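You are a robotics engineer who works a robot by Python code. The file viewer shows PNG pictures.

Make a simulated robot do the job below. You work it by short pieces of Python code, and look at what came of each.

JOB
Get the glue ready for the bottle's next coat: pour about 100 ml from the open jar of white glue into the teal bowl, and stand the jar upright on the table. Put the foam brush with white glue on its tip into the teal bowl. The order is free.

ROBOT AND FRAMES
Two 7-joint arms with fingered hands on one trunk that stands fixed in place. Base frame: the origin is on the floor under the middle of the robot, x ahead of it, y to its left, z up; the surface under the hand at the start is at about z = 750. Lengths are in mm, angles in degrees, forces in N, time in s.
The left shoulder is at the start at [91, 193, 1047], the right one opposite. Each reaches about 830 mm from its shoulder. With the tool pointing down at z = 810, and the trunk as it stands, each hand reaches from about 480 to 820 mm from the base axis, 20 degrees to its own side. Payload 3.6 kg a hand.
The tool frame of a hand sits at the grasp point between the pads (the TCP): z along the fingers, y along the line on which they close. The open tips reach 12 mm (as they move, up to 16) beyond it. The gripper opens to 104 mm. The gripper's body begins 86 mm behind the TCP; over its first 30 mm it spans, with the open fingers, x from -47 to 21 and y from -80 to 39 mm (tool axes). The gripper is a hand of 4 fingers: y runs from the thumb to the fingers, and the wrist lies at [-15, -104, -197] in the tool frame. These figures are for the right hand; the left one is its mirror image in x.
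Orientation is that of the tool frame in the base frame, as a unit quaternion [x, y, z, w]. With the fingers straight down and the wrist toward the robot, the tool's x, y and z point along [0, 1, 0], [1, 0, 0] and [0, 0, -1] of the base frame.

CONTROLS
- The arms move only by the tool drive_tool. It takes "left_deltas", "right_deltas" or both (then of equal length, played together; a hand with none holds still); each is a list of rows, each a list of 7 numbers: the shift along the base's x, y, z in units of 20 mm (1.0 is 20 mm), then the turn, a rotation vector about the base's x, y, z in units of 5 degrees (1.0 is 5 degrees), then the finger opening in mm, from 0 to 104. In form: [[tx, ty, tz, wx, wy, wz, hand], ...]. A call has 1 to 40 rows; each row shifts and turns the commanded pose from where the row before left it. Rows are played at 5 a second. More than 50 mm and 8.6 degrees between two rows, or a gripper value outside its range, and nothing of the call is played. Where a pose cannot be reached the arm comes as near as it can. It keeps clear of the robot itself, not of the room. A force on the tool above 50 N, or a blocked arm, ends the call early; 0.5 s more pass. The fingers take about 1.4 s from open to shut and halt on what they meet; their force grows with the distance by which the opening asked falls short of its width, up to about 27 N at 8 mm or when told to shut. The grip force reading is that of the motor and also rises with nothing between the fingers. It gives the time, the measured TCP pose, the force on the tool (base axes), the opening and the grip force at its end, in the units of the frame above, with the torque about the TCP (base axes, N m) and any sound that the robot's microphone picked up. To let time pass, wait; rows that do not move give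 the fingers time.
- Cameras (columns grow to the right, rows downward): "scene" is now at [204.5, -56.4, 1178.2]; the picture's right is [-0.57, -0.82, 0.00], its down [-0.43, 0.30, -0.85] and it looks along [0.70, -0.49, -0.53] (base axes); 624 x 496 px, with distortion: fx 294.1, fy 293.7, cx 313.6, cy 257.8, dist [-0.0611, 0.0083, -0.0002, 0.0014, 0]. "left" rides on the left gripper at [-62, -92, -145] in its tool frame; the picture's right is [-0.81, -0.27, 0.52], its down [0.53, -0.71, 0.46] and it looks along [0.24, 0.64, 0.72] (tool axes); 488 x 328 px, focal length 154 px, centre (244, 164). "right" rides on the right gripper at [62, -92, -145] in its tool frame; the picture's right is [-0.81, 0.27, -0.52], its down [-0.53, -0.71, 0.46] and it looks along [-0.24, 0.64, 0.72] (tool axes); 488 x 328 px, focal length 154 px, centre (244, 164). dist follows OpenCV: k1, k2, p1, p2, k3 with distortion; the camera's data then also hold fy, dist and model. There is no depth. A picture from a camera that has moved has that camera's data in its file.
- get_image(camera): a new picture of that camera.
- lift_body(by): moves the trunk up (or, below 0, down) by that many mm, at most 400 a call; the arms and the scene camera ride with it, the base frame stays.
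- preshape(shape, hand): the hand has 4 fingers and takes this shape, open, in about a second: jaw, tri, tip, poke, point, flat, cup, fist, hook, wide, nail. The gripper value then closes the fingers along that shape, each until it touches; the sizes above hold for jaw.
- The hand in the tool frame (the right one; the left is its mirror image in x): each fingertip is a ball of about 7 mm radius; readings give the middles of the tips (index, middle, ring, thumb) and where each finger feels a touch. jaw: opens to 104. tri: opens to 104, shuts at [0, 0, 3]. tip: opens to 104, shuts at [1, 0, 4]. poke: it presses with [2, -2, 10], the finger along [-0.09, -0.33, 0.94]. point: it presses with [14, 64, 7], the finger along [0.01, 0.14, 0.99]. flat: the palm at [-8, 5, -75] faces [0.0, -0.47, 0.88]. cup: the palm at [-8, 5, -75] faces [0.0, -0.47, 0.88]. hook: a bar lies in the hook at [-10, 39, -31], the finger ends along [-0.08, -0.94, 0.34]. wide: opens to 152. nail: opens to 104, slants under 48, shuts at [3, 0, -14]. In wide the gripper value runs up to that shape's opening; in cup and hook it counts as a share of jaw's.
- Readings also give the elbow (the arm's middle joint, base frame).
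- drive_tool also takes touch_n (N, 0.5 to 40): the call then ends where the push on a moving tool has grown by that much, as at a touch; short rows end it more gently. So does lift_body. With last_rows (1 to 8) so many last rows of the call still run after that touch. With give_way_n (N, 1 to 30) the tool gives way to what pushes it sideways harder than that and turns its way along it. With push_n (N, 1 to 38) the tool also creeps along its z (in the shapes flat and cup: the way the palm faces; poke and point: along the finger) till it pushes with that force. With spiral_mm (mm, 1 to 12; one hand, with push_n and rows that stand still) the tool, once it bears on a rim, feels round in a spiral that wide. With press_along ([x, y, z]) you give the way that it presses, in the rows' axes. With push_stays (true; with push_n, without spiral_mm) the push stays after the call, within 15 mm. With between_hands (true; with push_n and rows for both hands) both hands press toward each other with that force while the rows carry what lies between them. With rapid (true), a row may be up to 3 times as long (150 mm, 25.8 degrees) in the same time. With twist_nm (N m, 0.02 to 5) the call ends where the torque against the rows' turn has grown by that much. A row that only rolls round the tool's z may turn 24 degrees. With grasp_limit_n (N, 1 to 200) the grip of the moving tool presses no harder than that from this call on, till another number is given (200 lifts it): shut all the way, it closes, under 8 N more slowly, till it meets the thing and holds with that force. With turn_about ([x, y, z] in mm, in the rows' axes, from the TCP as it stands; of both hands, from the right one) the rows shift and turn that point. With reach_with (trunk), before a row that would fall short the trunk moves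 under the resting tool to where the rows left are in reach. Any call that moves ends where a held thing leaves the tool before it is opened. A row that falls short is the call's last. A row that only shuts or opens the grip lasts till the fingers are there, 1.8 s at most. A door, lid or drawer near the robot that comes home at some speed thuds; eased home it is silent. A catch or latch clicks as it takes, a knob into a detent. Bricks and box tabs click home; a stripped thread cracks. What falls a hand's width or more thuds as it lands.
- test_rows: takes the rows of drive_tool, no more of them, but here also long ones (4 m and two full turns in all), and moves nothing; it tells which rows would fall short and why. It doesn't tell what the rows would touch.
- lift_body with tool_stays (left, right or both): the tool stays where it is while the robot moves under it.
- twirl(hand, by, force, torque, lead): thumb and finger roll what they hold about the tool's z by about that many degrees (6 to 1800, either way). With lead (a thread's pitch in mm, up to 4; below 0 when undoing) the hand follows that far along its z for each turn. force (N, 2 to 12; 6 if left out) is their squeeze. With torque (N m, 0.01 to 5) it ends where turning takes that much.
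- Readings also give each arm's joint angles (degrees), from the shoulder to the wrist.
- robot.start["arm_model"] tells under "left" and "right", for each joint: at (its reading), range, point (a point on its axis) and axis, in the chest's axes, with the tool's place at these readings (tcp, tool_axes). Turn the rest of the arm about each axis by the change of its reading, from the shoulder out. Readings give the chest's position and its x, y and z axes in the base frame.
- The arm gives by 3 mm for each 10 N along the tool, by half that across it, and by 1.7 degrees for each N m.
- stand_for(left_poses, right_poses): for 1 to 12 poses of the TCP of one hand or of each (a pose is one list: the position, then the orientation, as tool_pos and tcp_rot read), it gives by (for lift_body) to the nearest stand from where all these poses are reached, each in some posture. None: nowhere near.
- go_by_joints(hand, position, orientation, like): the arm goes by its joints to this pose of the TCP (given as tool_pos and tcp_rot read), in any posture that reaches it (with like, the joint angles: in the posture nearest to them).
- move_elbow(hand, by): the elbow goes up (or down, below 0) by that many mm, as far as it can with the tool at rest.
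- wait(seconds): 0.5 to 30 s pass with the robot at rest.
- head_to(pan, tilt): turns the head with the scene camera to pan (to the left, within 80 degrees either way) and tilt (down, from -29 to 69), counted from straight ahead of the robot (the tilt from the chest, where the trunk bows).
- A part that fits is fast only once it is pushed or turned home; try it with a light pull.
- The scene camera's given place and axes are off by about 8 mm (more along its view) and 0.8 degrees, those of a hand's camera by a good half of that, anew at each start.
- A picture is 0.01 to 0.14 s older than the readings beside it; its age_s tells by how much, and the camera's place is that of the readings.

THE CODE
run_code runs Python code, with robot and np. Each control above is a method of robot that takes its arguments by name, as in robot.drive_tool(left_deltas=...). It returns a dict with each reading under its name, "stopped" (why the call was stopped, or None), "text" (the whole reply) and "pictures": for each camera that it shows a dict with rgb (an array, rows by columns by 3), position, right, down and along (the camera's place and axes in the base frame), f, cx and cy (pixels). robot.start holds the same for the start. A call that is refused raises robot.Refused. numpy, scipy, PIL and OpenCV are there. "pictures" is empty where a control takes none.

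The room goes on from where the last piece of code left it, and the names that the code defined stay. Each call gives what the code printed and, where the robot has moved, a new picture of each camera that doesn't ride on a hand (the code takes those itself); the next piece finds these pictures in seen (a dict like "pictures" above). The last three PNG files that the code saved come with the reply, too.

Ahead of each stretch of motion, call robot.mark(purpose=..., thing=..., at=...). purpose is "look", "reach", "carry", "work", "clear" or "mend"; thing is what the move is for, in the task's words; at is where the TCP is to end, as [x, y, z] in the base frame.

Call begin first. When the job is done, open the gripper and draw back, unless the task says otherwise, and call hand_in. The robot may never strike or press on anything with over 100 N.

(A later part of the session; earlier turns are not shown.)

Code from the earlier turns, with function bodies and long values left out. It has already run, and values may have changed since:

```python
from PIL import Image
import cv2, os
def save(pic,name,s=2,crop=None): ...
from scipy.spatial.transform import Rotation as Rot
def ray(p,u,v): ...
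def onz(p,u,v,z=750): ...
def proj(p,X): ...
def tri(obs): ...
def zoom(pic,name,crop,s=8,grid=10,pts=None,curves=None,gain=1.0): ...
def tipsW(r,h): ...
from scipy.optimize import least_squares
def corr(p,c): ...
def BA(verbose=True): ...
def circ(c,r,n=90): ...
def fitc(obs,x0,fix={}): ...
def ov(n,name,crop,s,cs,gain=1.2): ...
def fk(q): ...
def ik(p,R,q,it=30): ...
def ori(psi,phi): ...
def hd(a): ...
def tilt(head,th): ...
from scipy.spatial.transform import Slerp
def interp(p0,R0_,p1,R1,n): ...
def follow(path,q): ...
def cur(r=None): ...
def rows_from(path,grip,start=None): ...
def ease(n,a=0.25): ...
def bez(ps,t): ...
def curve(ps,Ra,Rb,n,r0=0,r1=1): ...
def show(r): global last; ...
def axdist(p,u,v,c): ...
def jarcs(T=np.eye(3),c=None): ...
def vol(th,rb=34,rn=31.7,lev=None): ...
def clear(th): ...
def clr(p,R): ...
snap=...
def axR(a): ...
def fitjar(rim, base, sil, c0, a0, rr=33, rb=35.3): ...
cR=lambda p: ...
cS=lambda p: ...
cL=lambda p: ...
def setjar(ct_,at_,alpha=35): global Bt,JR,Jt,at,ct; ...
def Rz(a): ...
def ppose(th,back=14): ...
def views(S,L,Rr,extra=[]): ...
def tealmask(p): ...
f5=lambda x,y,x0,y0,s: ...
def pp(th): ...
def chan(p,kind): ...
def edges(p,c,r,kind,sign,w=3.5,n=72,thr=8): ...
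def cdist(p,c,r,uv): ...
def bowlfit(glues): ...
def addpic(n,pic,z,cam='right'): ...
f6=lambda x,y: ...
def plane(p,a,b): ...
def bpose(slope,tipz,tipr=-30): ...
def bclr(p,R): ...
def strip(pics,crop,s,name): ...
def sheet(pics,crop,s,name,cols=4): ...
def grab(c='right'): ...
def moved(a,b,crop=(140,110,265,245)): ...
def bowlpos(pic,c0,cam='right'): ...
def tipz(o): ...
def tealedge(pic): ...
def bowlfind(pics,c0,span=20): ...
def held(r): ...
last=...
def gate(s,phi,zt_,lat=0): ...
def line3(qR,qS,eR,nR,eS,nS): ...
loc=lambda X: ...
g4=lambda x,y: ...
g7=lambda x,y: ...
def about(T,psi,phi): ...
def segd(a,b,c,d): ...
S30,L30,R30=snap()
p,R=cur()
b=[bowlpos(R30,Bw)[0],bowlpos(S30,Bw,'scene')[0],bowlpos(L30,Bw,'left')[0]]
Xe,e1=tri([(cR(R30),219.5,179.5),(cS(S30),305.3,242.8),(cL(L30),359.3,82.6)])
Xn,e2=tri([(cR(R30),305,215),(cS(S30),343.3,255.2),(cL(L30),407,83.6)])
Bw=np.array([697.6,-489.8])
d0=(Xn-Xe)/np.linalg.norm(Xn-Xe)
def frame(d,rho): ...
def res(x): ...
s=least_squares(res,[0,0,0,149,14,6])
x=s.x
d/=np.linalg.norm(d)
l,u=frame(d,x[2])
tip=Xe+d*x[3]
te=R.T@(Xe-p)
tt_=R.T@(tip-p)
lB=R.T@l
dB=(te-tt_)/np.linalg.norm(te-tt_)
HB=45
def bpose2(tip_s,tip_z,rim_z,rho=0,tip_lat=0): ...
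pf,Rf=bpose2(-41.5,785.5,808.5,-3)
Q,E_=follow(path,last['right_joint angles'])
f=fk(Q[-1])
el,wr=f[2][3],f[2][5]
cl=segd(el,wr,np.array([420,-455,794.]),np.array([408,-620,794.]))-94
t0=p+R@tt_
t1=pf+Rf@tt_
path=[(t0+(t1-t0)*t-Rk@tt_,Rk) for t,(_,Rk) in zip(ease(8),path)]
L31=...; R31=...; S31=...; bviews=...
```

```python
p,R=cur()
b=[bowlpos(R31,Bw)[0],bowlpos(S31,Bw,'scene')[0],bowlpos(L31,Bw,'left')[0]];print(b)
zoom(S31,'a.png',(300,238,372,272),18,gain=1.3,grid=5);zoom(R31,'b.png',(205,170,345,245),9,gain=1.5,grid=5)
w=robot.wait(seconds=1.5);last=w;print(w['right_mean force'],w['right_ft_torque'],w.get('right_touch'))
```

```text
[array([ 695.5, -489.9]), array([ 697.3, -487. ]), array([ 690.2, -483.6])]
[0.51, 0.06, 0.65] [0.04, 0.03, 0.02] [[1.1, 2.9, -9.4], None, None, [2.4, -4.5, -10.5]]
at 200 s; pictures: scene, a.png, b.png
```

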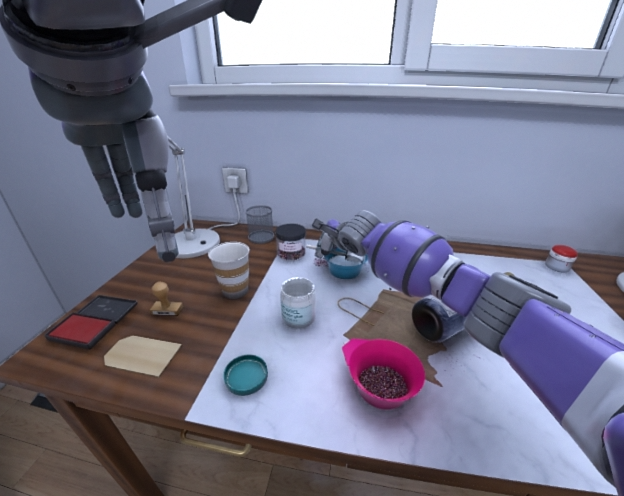

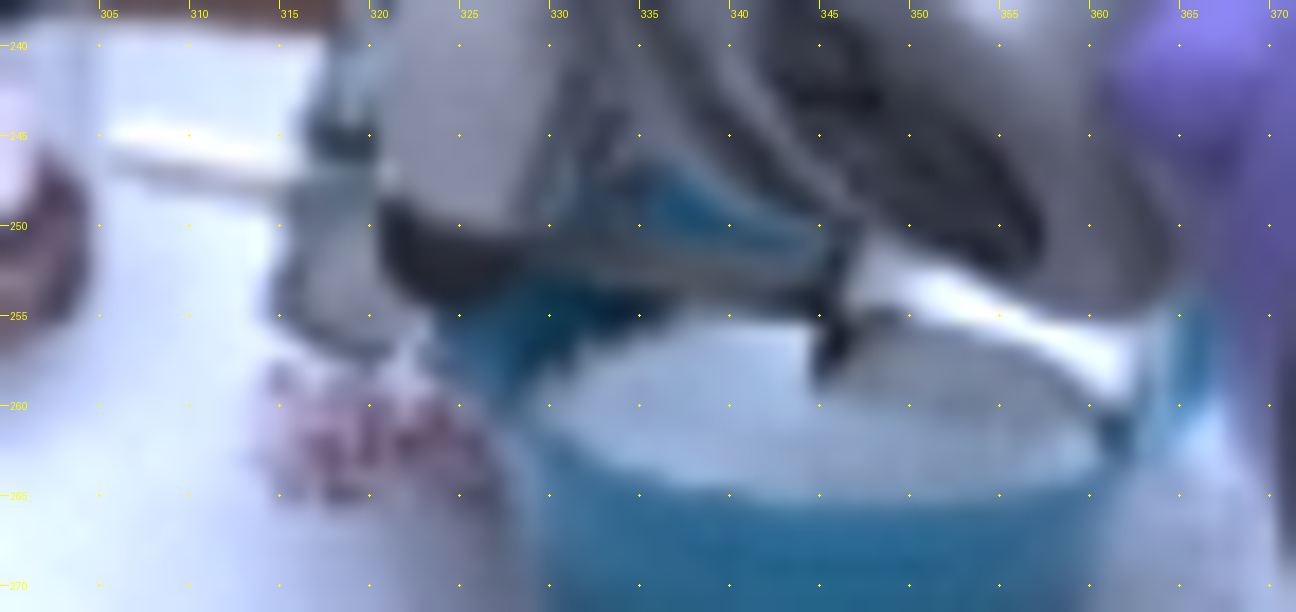

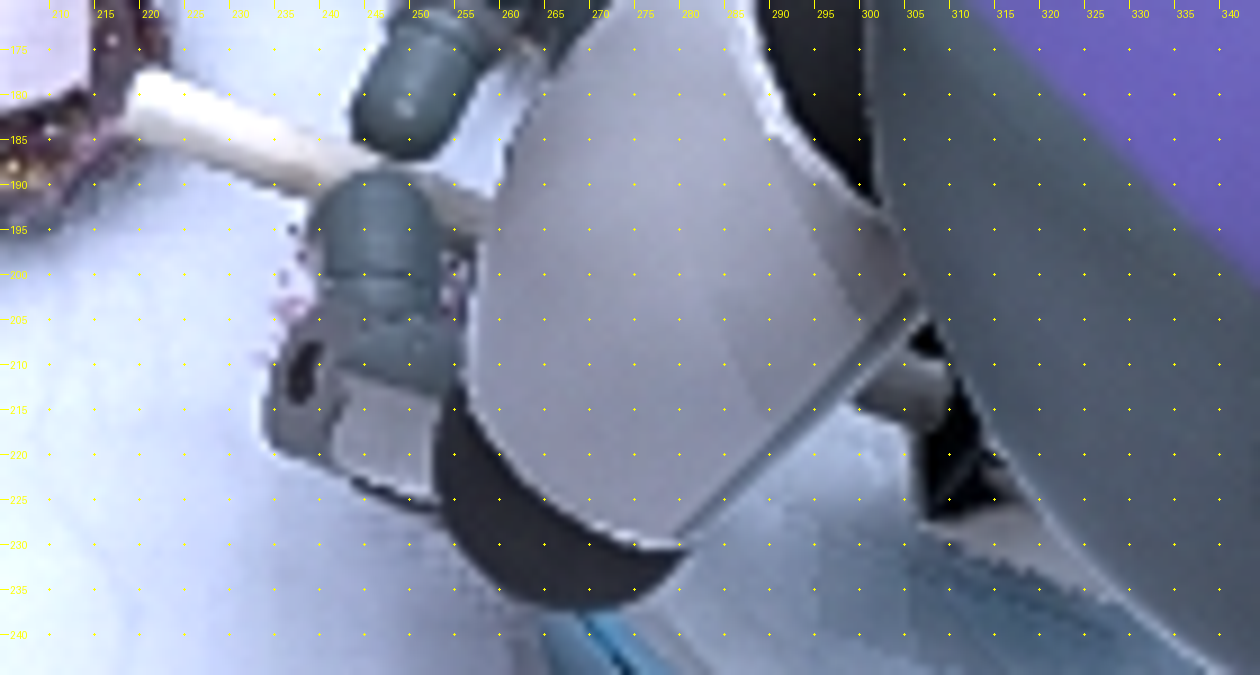

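```python
Xe,e1=tri([(cR(R31),218.7,181),(cS(S31),305.7,245.7),(cL(L31),359.7,83.5)])
Xn,e2=tri([(cR(R31),307.7,213),(cS(S31),345.3,253.8)])
Bw=np.array([697.0,-488.6])
d=(Xn-Xe)/np.linalg.norm(Xn-Xe);tip=Xe+d*149;a,b=loc(Xe),loc(Xn)
print(a,b,loc(tip),np.linalg.norm(Xe-Xn),e1,e2,'at rim',(b+(58.5-b[0])/(a[0]-b[0])*(a-b)).round(1),np.degrees(np.arcsin(d[2])))
o,dd=ray(cS(S31),361,260.5);X=o+dd*np.linspace(650,850,2001)[:,None];k=np.argmin(np.abs((X[:,:2]-Bw)@hd(HB-90)[:2]-(loc(tip)[1]-14)));print('near corner',loc(X[k]))
```

```text
[106.4   6.7 811.4] [  0.3  -1.4 802.3] [-41.7  -4.6 798.8] 106.728128376425 [array([ 0.5, -1.2]), array([ 0. , -0.2]), array([-0.2,  0.8])] [array([ 0., -0.]), array([-0.,  0.])] at rim [ 58.5   3.  807.3] -4.880650681634092
near corner [-41.2 -18.6 797.3]
at 200 s; pictures: none, as the robot has not moved
```

```python
p,R=cur();pin=np.array([1.6,-1,-9.8]);nk_t=te-dB*105
q=cR(R31)
def pr(X): return proj(q,p+R@X)[0]
def res(x,w=1.):
    Q=Rot.from_rotvec(np.radians([0,x[0],x[1]])).as_matrix();f=lambda X:pin+Q@(X-pin)
    S=cS(S31)
    return np.concatenate([pr(f(te))-pr(te)-[218.7-219.5,181-179.5],pr(f(nk_t))-pr(nk_t)-[307.7-305,213-215],
       pr(f(nk_t-13*lB-np.array([-1.7,0,5.1])*-1))-pr(nk_t-13*lB-np.array([-1.7,0,5.1])*-1)-[308.3-305.5,224.8-227.5],
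       w*(proj(S,p+R@f(nk_t))[0]-[345.3,253.8]),w*(proj(S,p+R@f(te))[0]-[305.7,245.7]),w*(proj(S,p+R@f(tt_-14.5*lB))[0]-[361,260.5])])
for w_ in (0,1,2):
    s=least_squares(res,[0,0],args=(w_,));Q=Rot.from_rotvec(np.radians([0,*s.x])).as_matrix();f=lambda X:pin+Q@(X-pin)
    a,b=loc(p+R@f(te)),loc(p+R@f(tt_));print(w_,s.x.round(1),s.fun.round(1),a,b,(b+(58.5-b[0])/(a[0]-b[0])*(a-b)).round(1))
print(loc(p+R@pin),loc(p+R@tt_))
```

```text
0 [-4.3 -0.7] [ 0.5 -0.2 -0.1 -0.5  0.1  0.4  0.  -0.   0.  -0.   0.  -0. ] [103.9   1.  816.9] [-43.6   0.8 795.4] [ 58.5   0.9 810.3]
1 [-4.1 -0.8] [ 0.5 -0.2 -0.2 -0.4 -0.1  0.5  0.2 -0.1  0.5 -1.   1.  -0.3] [103.8   0.9 817. ] [-43.5   0.9 794.9] [ 58.5   0.9 810.2]
2 [-3.8 -0.8] [ 0.5 -0.3 -0.4 -0.4 -0.2  0.6  0.3 -0.1  1.1 -2.   1.8 -0.4] [103.8   0.9 817.1] [-43.5   1.1 794.4] [ 58.5   1.  810.1]
[ 73.2   0.8 812. ] [-42.    1.5 786.6]
at 200 s; pictures: none, as the robot has not moved
```

```python
s=least_squares(res,[0,0],args=(1,));Q=Rot.from_rotvec(np.radians([0,*s.x])).as_matrix()
te,tt_,lB=pin+Q@(te-pin),pin+Q@(tt_-pin),Q@lB;dB=(te-tt_)/np.linalg.norm(te-tt_);R31s=R31
pa,Ra=bpose2(-42.3,786.5,811.0,-3);pb,Rb_=bpose2(-48,786.0,810.9,-3)
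print((pa-p).round(1),(pb-pa).round(1),np.degrees(Rot.from_matrix(Ra@R.T).magnitude()))
path=curve([p,(p+pa)/2+[0,0,0.8],pa],R,Ra,4)+interp(pa,Ra,pb,Rb_,5)
r=robot.drive_tool(right_deltas=rows_from(path,0),touch_n=2.2);show(r)
w=robot.wait(seconds=1.5);last=w;print(w['right_mean force'],w['right_ft_torque'],w.get('right_touch'))
S32,L32,R32=bviews();print(bowlpos(R32,Bw),bowlpos(S32,Bw,'scene'))
```

```text
[-0.7  0.8  2.3] [-3.9 -3.9 -1.5] 5.208318153360945
rows 9 max mm 1.1 deg 1.6
{'stopped': "stopped in row 9 (right hand): the force on the tool changed by as much as was asked; the commanded pose now lies on the row's line, as far along as the tool got", 'time': 202.3, 'right_tool_pos': [752.0, -441.0, 805.1], 'right_tcp_rot': [0.87, 0.376, 0.319, -0.006], 'right_wrist_force': [0.7, 0.4, 1.6], 'right_ft_torque': [0.01, 0.0, -0.03], 'right_grip_width': 3.6, 'right_finger_force': 5.8, 'right_shape': 'nail', 'right_fingertips': [[4.3, 7.8, -14.9], [-8.1, -3.8, -57.5], [-24.9, -3.8, -64.4], [2.8, -9.9, -14.6]], 'right_touch': [[1.6, 3.1, -10.5], None, None, [2.4, -5.3, -9.8]], 'right_joint angles': [87.9, 49.4, -44.3, 62.7, 34.6, -36.4, 72.7], 'right_elbow': [278.2, -416.8, 932.4], 'chest position': [72.8, 0.5, 1058.7]}
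["right joints allow a turn about the tool's z of: [60.0, -20.0]", "stopped in row 9 (right hand): the force on the tool changed by as much as was asked; the commanded pose now lies on the row's line, as far along as the tool got"]
[0.04, 0.3, -0.01] [0.0, 0.0, 0.01] [[0.6, 3.0, -9.8], None, None, [2.1, -4.4, -9.8]]
(array([ 694.5, -490.8]), 13) (array([ 692.8, -492.2]), 32)
at 204 s; pictures: scene, a.png, b.png, c.png
```

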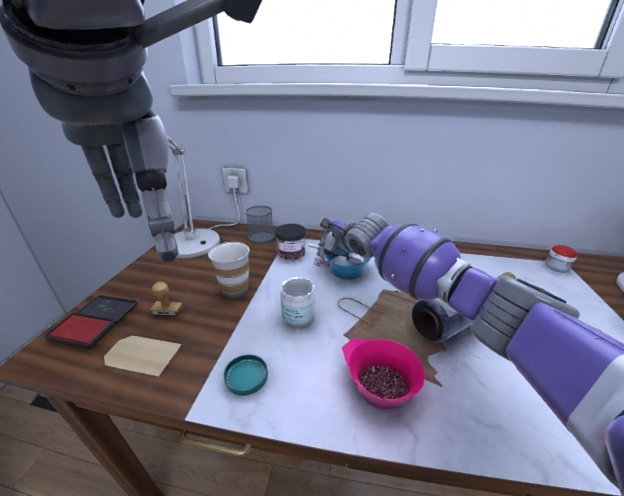

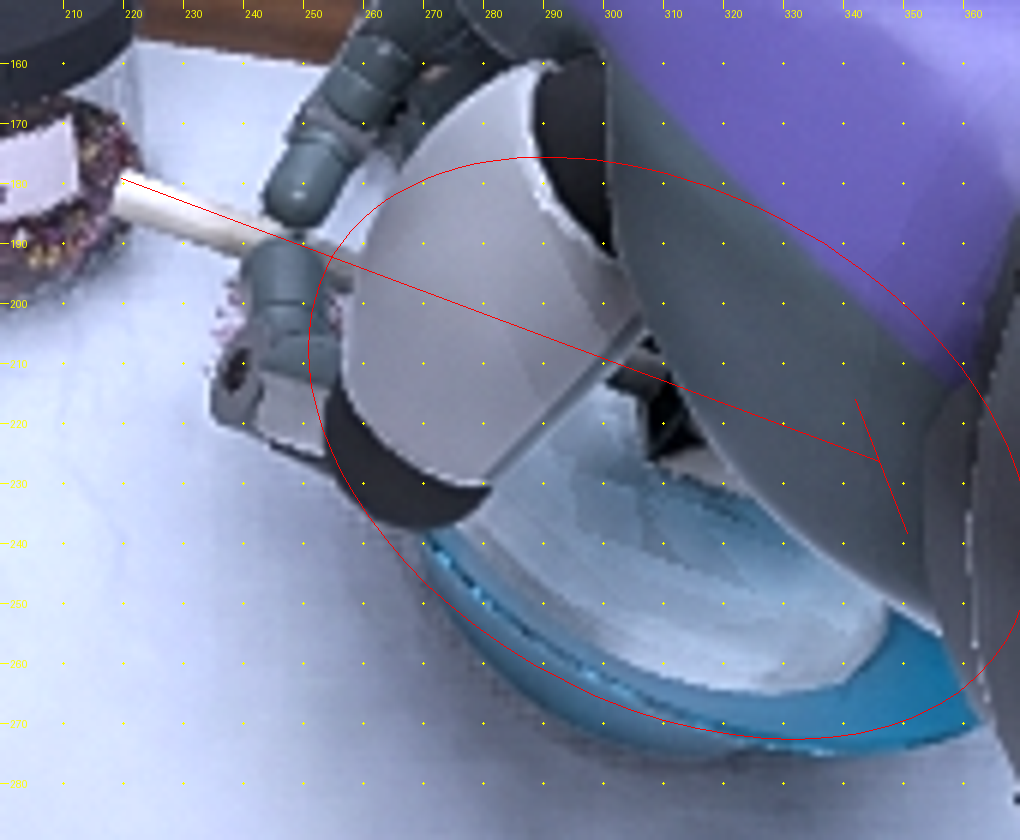

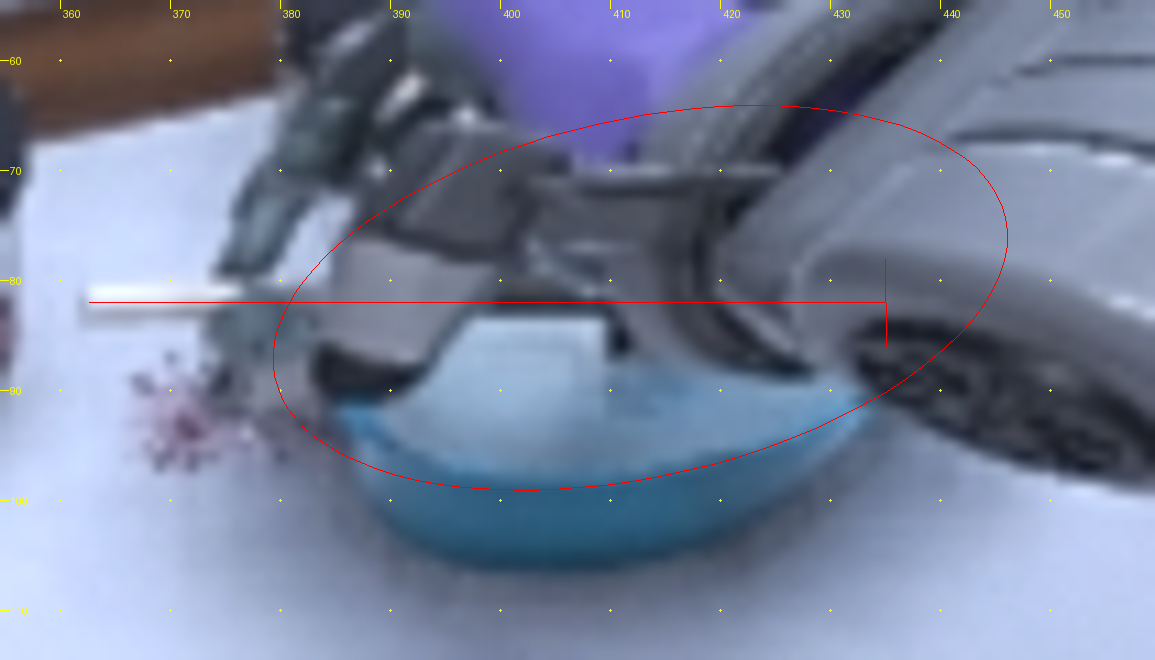

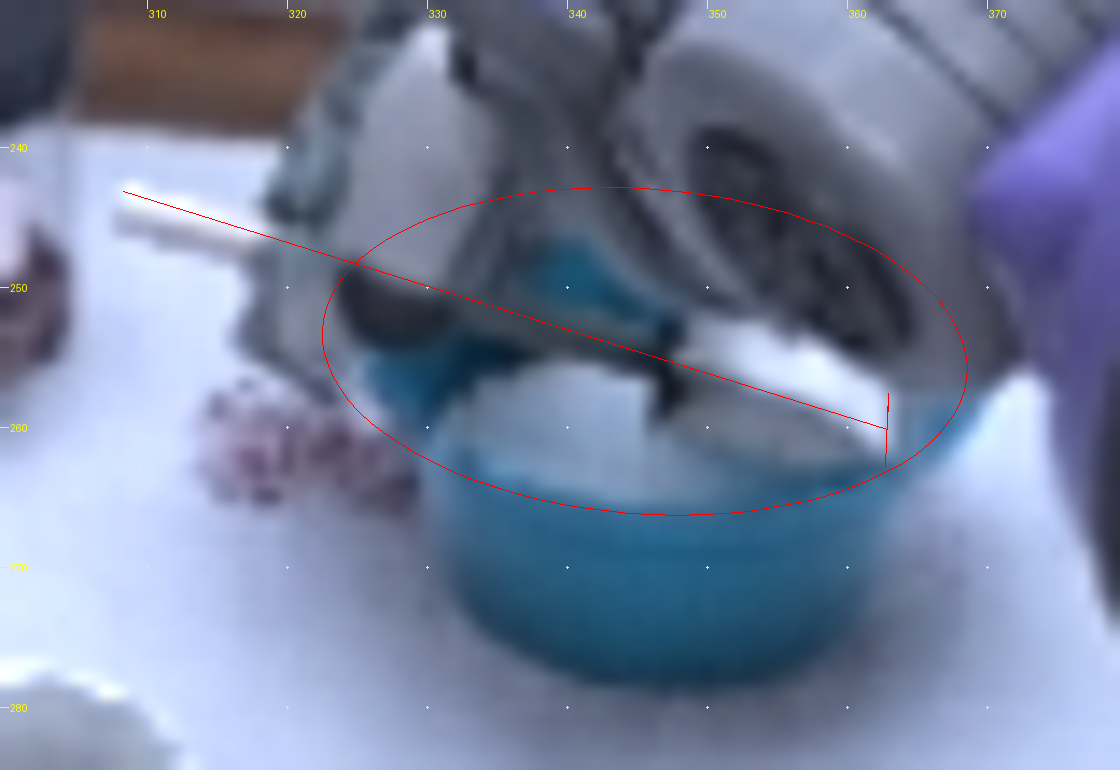

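```python
Sa,La,Ra_=snap();Rb2=grab();print('moved',moved(Ra_,Rb2,(215,160,370,285)),moved(R32,Rb2,(215,160,370,285)))
def pair(a,b,crop,s,name,gain=1.3):
    ims=[]
    for p_ in (a,b):
        zoom(p_,'t.png',crop,s,gain=gain,grid=5);ims.append(Image.open('t.png').copy())
    W=Image.new('RGB',(ims[0].width,2*ims[0].height));W.paste(ims[0],(0,0));W.paste(ims[1],(0,ims[0].height));W.save(name);os.remove('t.png')
pair(S31,Sa,(315,245,378,283),16,'a.png');pair(R31,Ra_,(255,205,375,285),8,'b.png',1.5);pair(L31,La,(375,80,445,112),14,'c.png')
```

```text
moved 0 0
at 204 s; pictures: a.png, b.png, c.png
```

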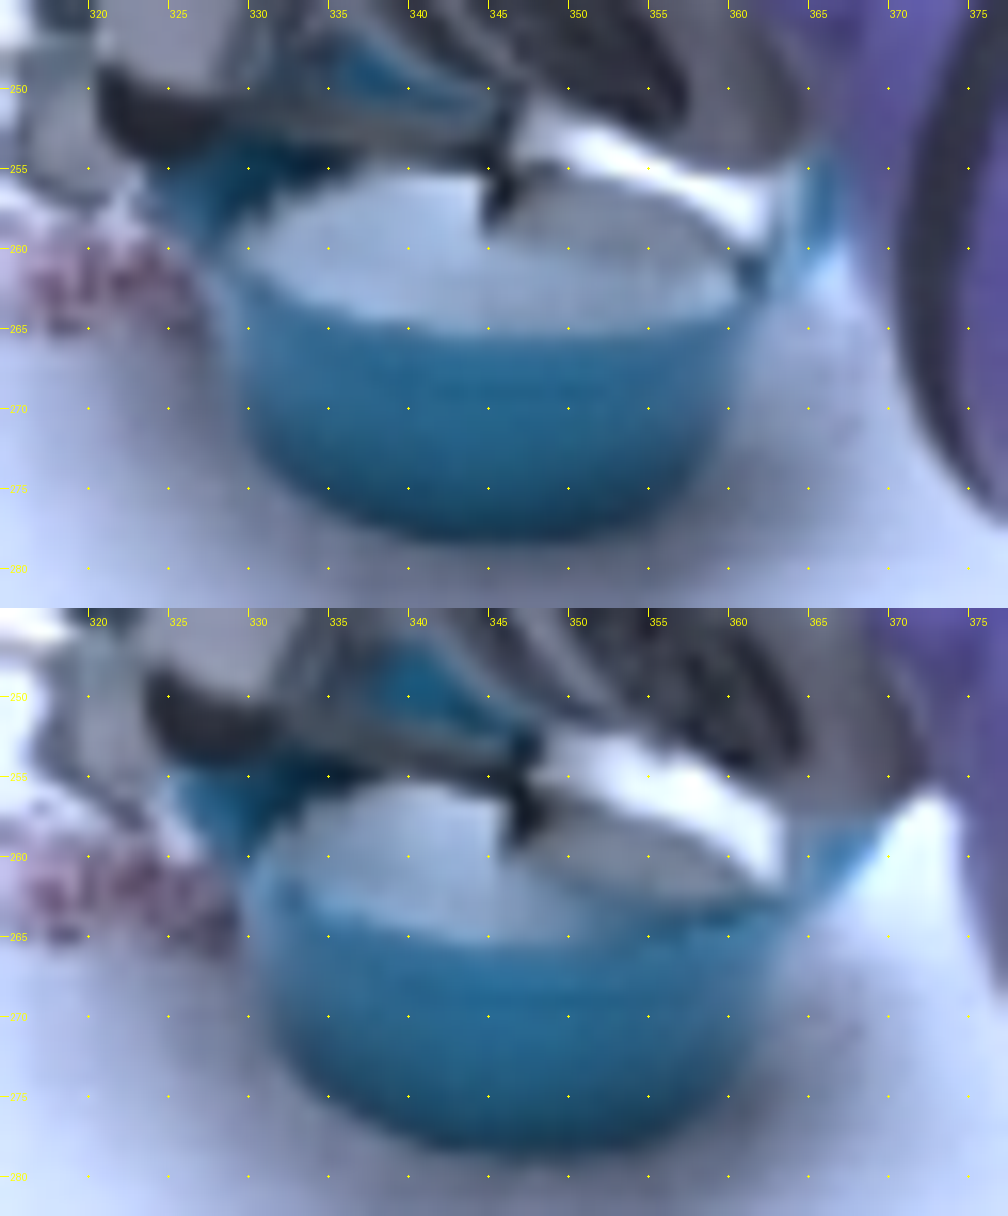

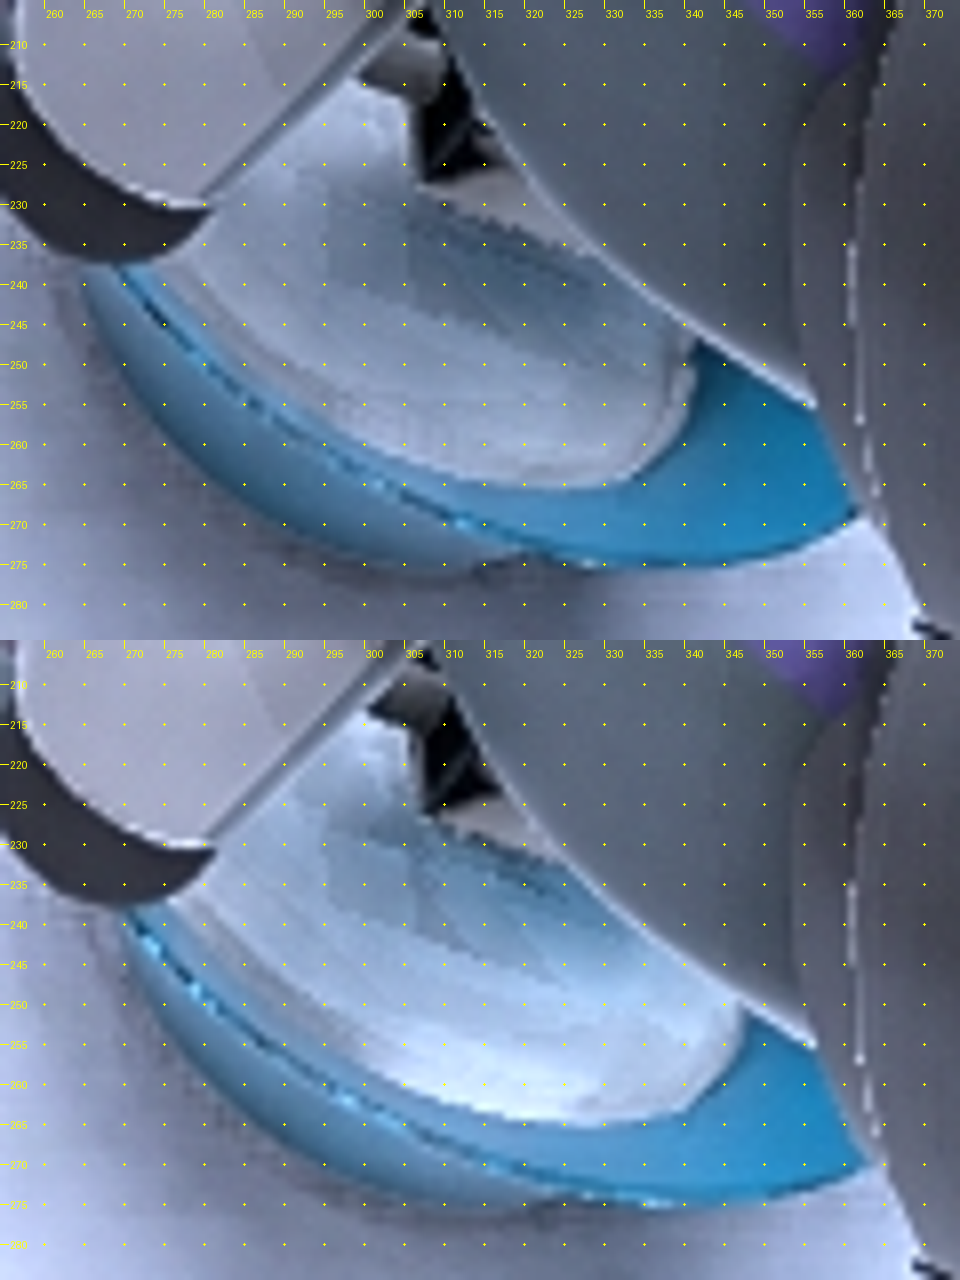

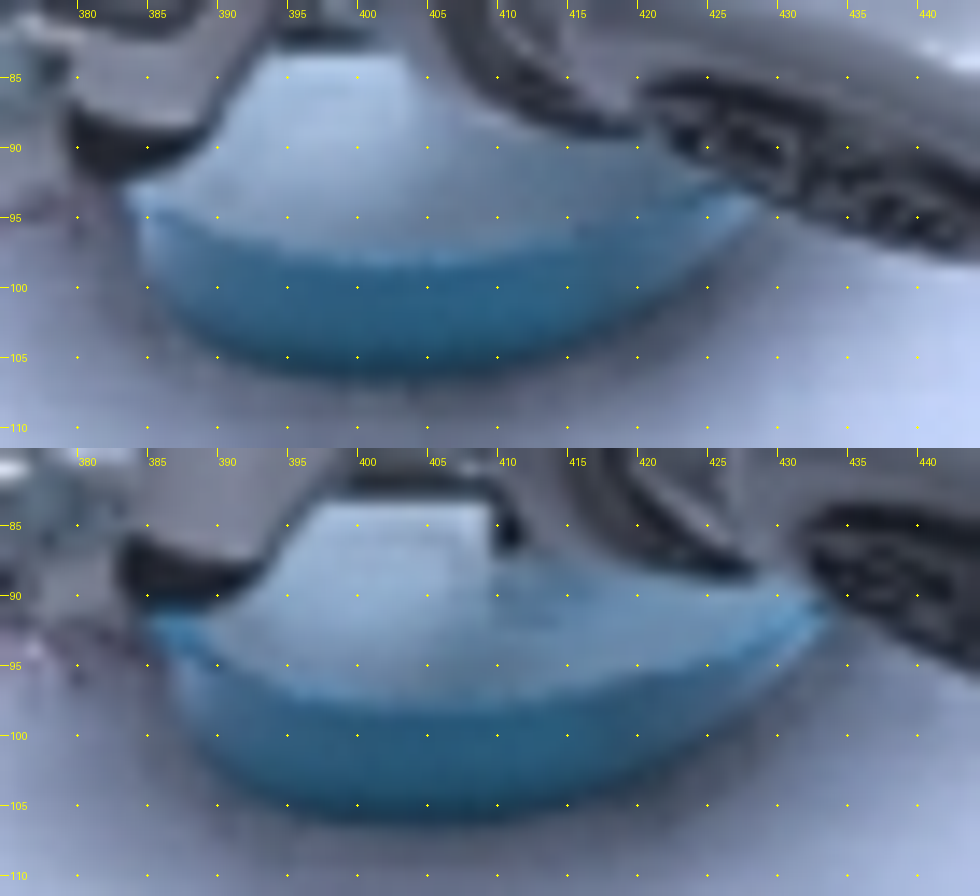

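```python
robot.mark(purpose='clear',thing='foam brush with white glue on its tip',at=[float(x) for x in cur()[0].round()])
r=robot.drive_tool(right_deltas=[[0,0,0,0,0,0,9],[0,0,0,0,0,0,15]]);show(r)
seq=[grab()];seqS=[grab('scene')]
w=robot.wait(seconds=2);last=w
seq+=[grab(),grab()];seqS+=[grab('scene')]
print([moved(a,b,(215,160,370,285)) for a,b in zip(seq[:-1],seq[1:])])
sheet([Ra_]+seq,(200,150,370,290),4,'a.png',2);sheet([Sa]+seqS,(300,230,380,285),9,'b.png',2)
```

```text
{'stopped': None, 'time': 205.4, 'right_tool_pos': [751.1, -441.3, 804.3], 'right_tcp_rot': [0.869, 0.376, 0.32, -0.007], 'right_wrist_force': [-0.1, -0.1, -0.5], 'right_mean force': [-0.1, 0.12, 0.23], 'right_ft_torque': [-0.03, -0.03, 0.0], 'right_grip_width': 15.6, 'right_finger_force': 0.0, 'right_shape': 'nail', 'right_fingertips': [[3.3, 15.0, -12.4], [-8.7, -3.3, -50.3], [-25.0, -5.6, -59.1], [1.6, -15.6, -15.3]], 'right_joint angles': [87.8, 49.4, -44.3, 62.6, 34.5, -36.3, 72.8], 'right_elbow': [277.7, -415.2, 929.5], 'chest position': [72.9, 0.4, 1058.7]}
["right joints allow a turn about the tool's z of: [60.0, -20.0]"]
[1205, 931]
at 208 s; pictures: scene, a.png, b.png
```

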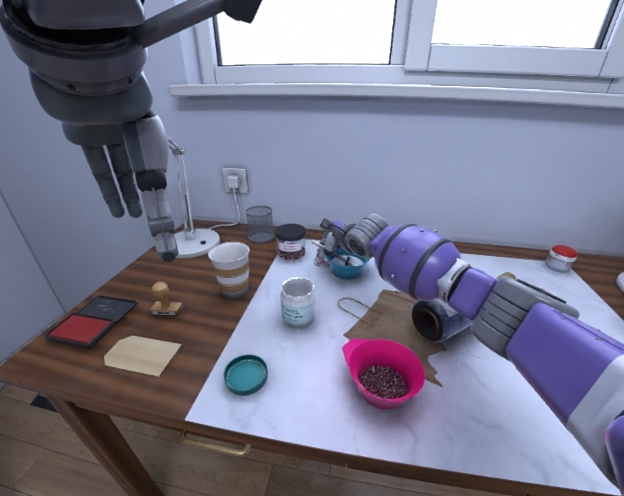

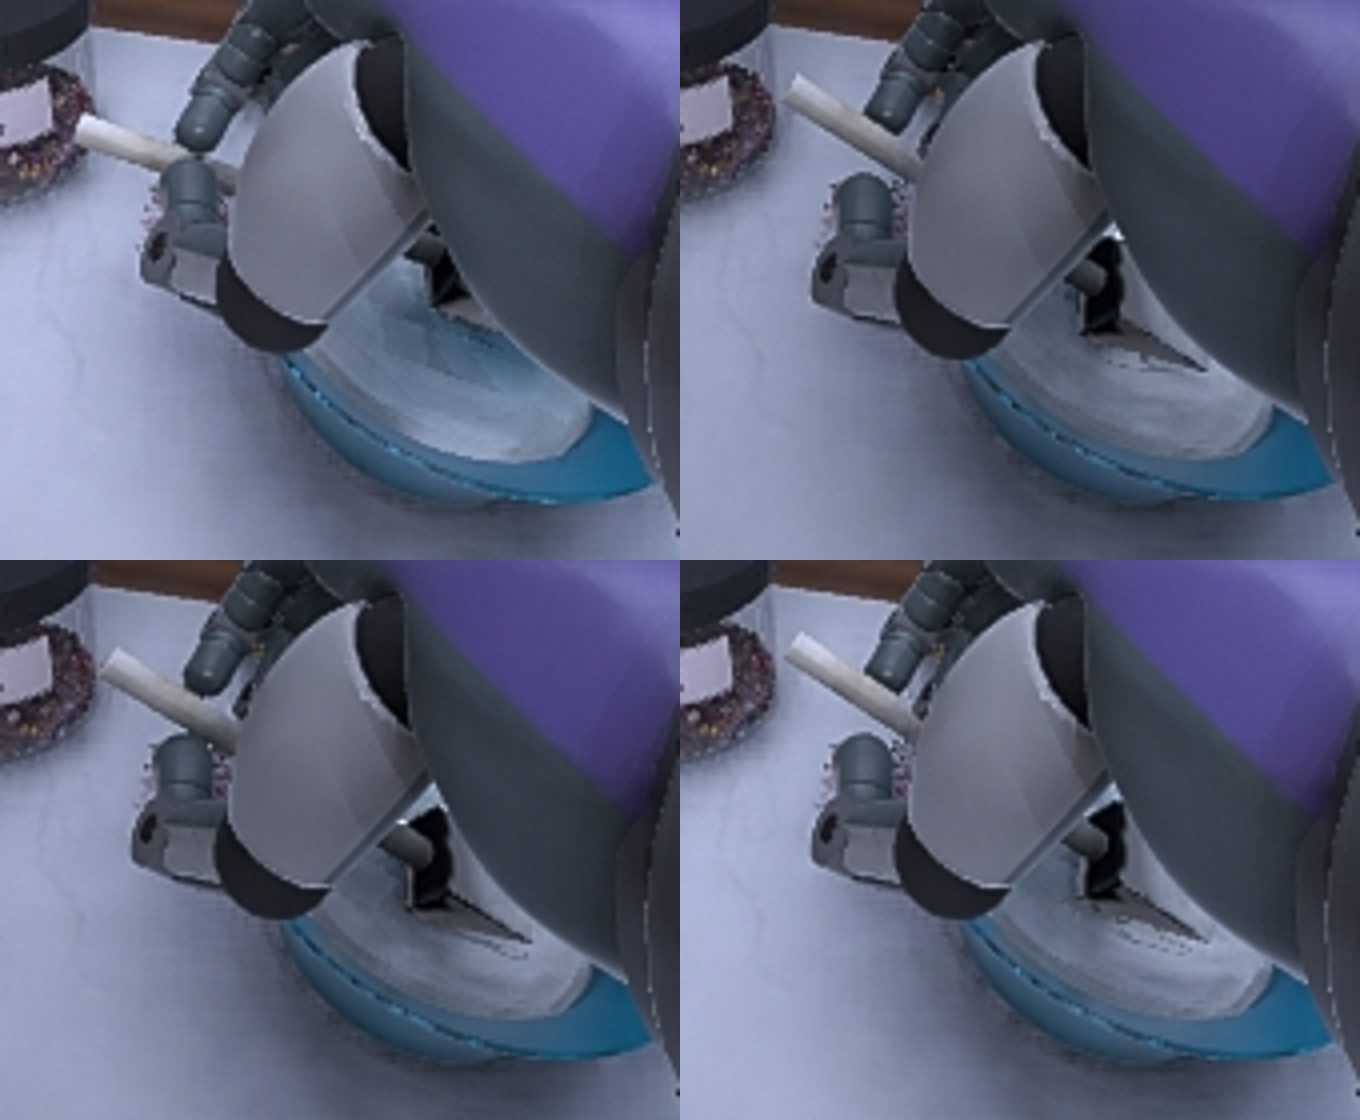

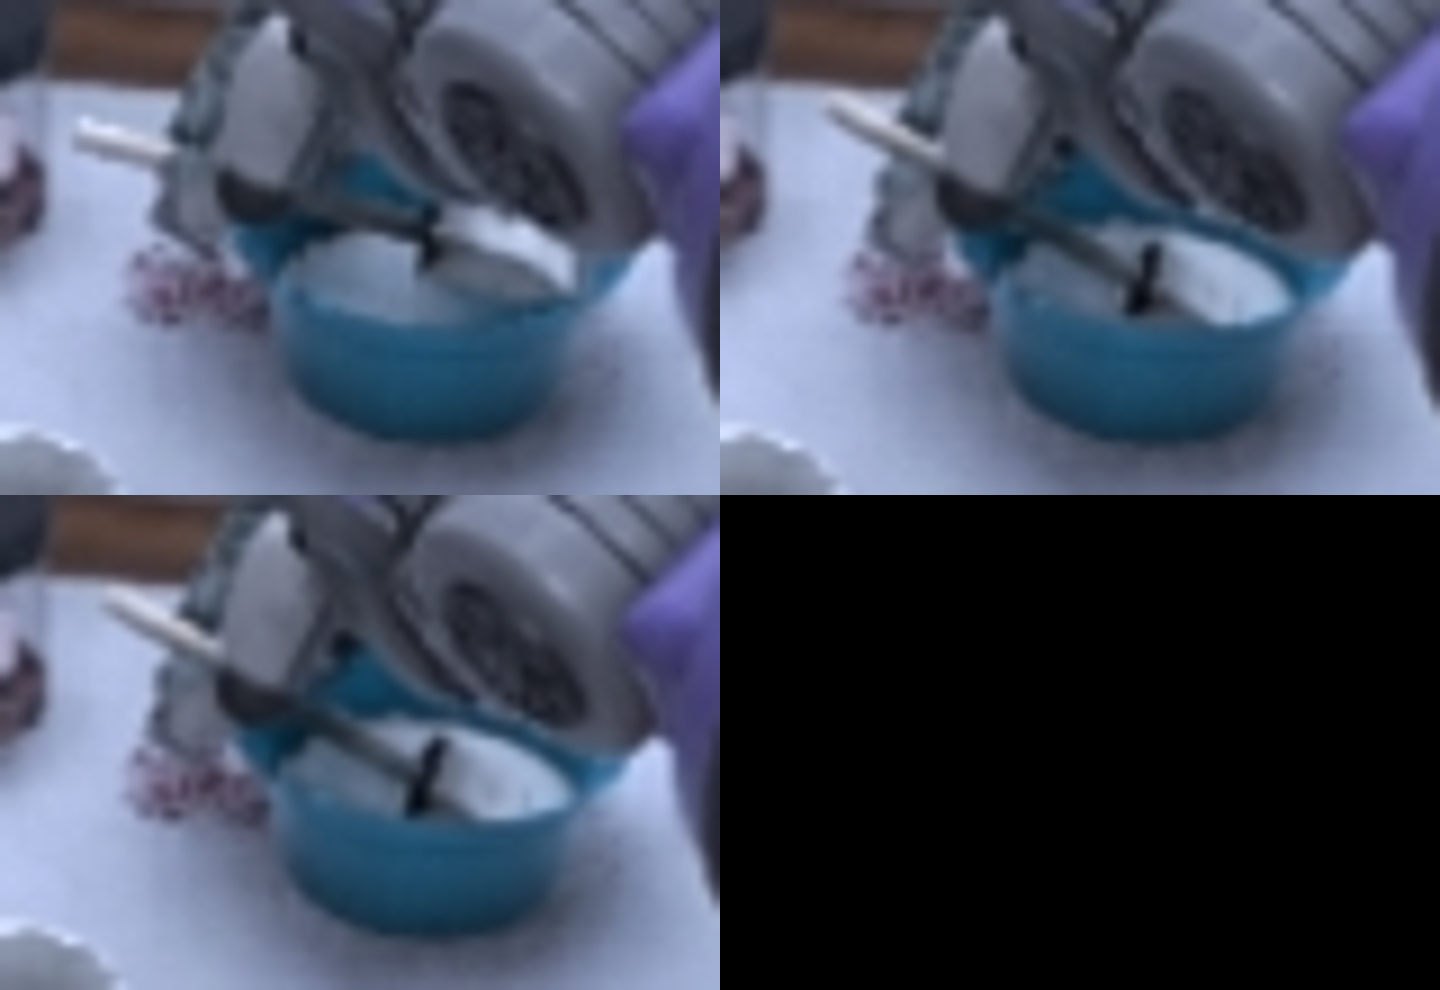

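```python
b1,b2=bowlpos(seq[-1],[693,-492.5]),bowlpos(seqS[-1],[693,-492.5],'scene');print(b1,b2)
Bw=np.array([693.3,-492.3])
p,R=cur();Tl=np.array([3,-0.5,-14.3]);T0=p+R@Tl;print(loc(T0))
T1=np.array([*Bw,825.5])+hd(HB)*78+hd(HB-90)*0
R1_=ori(41,33.5);s_=Slerp([0,1],Rot.from_matrix([R,R1_]))
path=[(T0+(T1-T0)*t-s_(t).as_matrix()@Tl,s_(t).as_matrix()) for t in ease(8)]
robot.mark(purpose='mend',thing='foam brush with white glue on its tip',at=[float(x) for x in path[-1][0].round()])
r=robot.drive_tool(right_deltas=rows_from(path,[15]*6+[11]*2),touch_n=2.5);show(r)
seq=[];seqS=[]
for i in range(4): seq.append(grab());seqS.append(grab('scene'))
sheet(seq,(190,130,370,300),4,'a.png',2);sheet(seqS,(295,215,385,290),7,'b.png',2)
print([loc(t) for t in tipsW(last,'right')])
```

```text
(array([ 693.1, -494.5]), 14) (array([ 694.1, -492.6]), 30)
[ 71.2   1.1 817.3]
rows 8 max mm 2.5 deg 3.9
{'stopped': None, 'time': 210.2, 'right_tool_pos': [756.1, -429.5, 815.1], 'right_tcp_rot': [0.826, 0.309, 0.441, -0.166], 'right_wrist_force': [-0.4, -0.9, 0.8], 'right_ft_torque': [-0.02, 0.03, 0.0], 'right_grip_width': 11.1, 'right_finger_force': 0.0, 'right_shape': 'nail', 'right_fingertips': [[2.9, 11.4, -14.3], [-9.3, -3.9, -49.6], [-25.2, -6.9, -56.5], [3.1, -12.7, -16.0]], 'right_touch': [None, None, [-29.6, 1.8, -32.3], None], 'right_joint angles': [85.4, 49.1, -39.0, 56.2, 65.7, -26.8, 60.9], 'right_elbow': [268.3, -418.1, 924.1], 'chest position': [72.9, 0.4, 1058.7]}
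["right joints allow a turn about the tool's z of: [60.0, 0.0]"]
[array([ 77.8,  10.7, 825.4]), array([ 42.8,  -7. , 834.9]), array([ 28.5, -11. , 825.6]), array([ 78.1, -13.4, 826.6])]
at 211 s; pictures: scene, a.png, b.png
```

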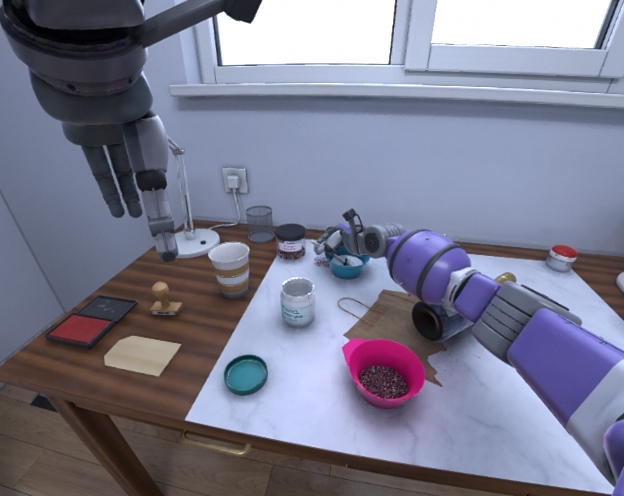

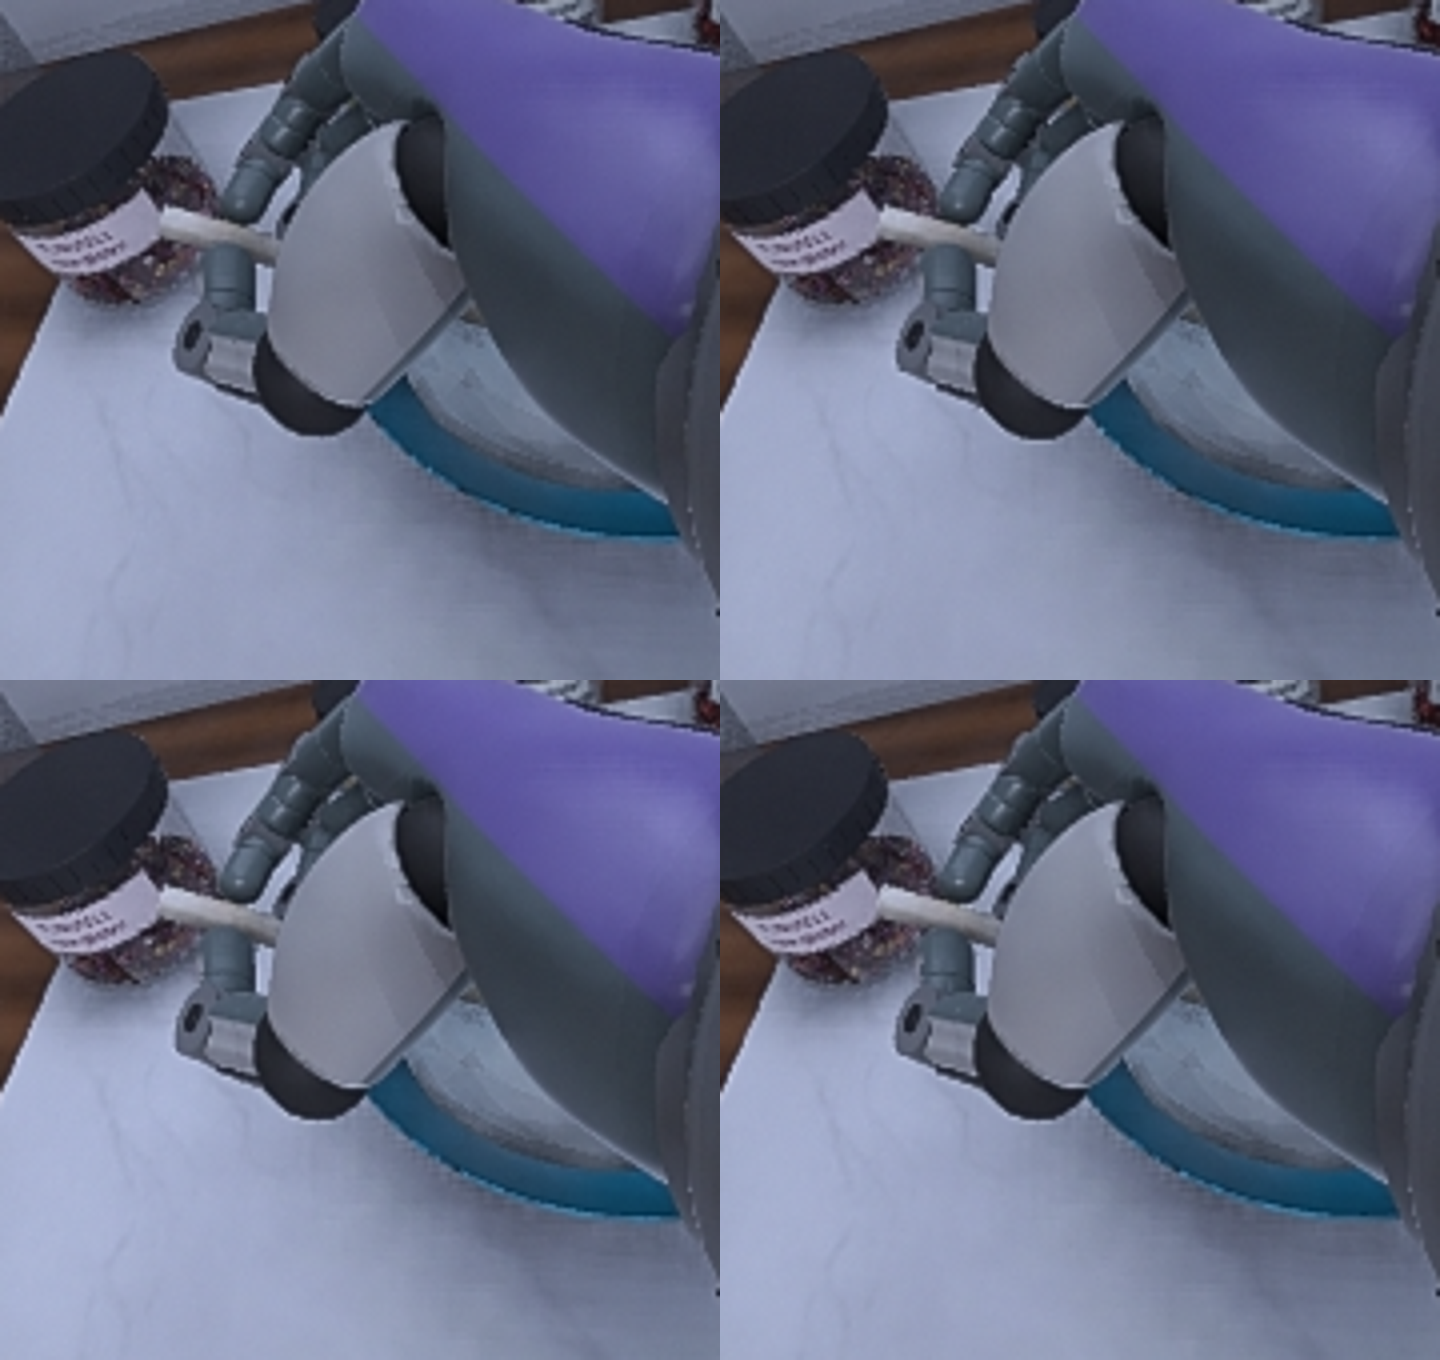

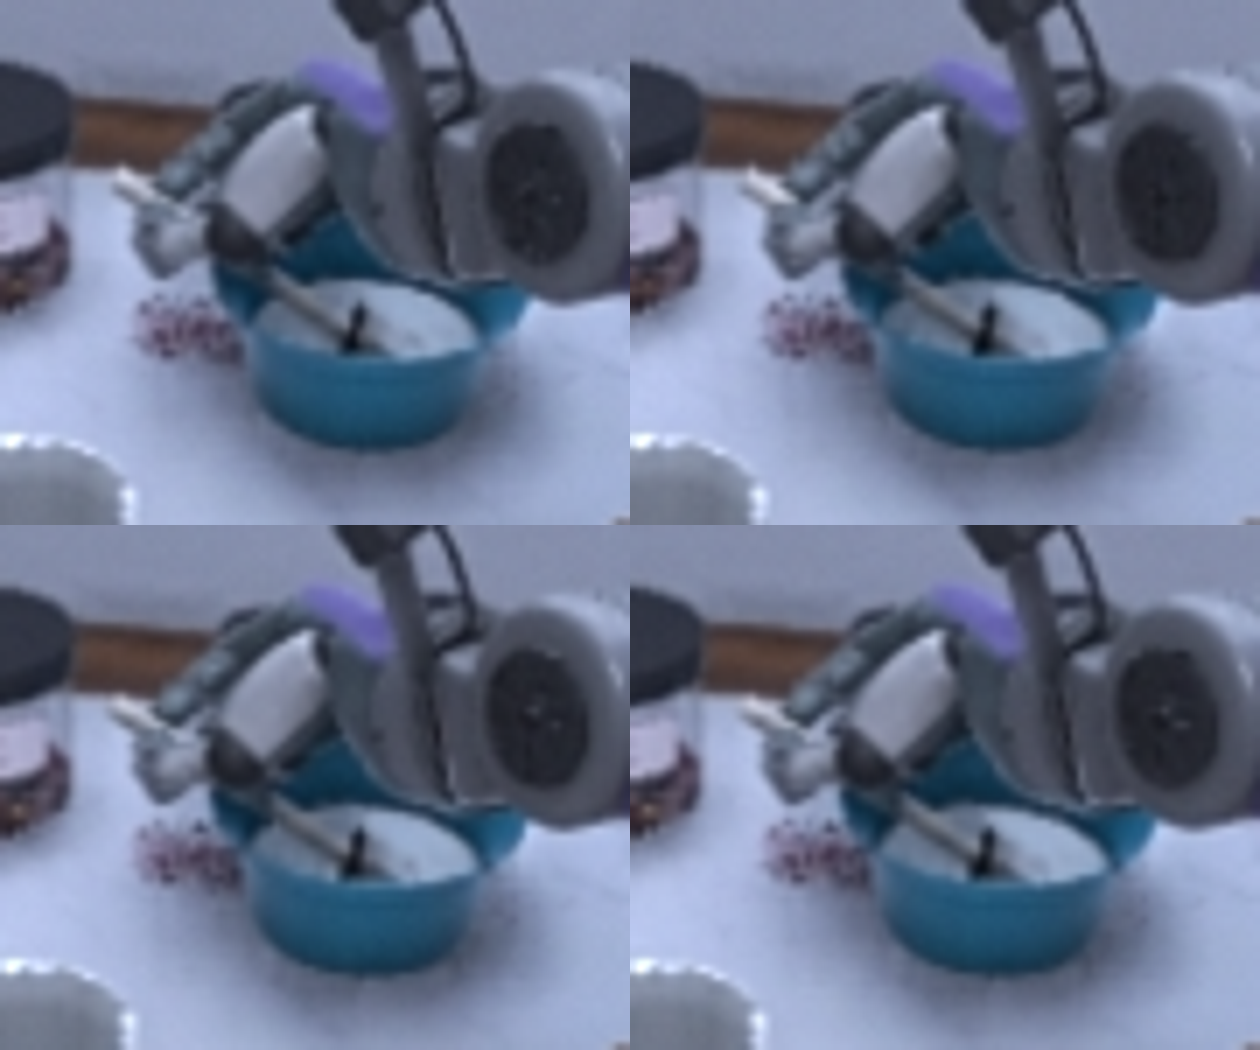

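```python
S,L,Rr=snap()
zoom(cR(Rr),'a.png',(150,100,370,290),5,gain=1.3)
zoom(cS(S),'b.png',(290,205,390,295),11,gain=1.2)
zoom(cL(L),'c.png',(345,45,470,125),9,gain=1.1)
print([loc(t) for t in tipsW(last,'right')])
```

```text
[array([ 77.8,  10.7, 825.4]), array([ 42.8,  -7. , 834.9]), array([ 28.5, -11. , 825.6]), array([ 78.1, -13.4, 826.6])]
at 212 s; pictures: a.png, b.png, c.png
```

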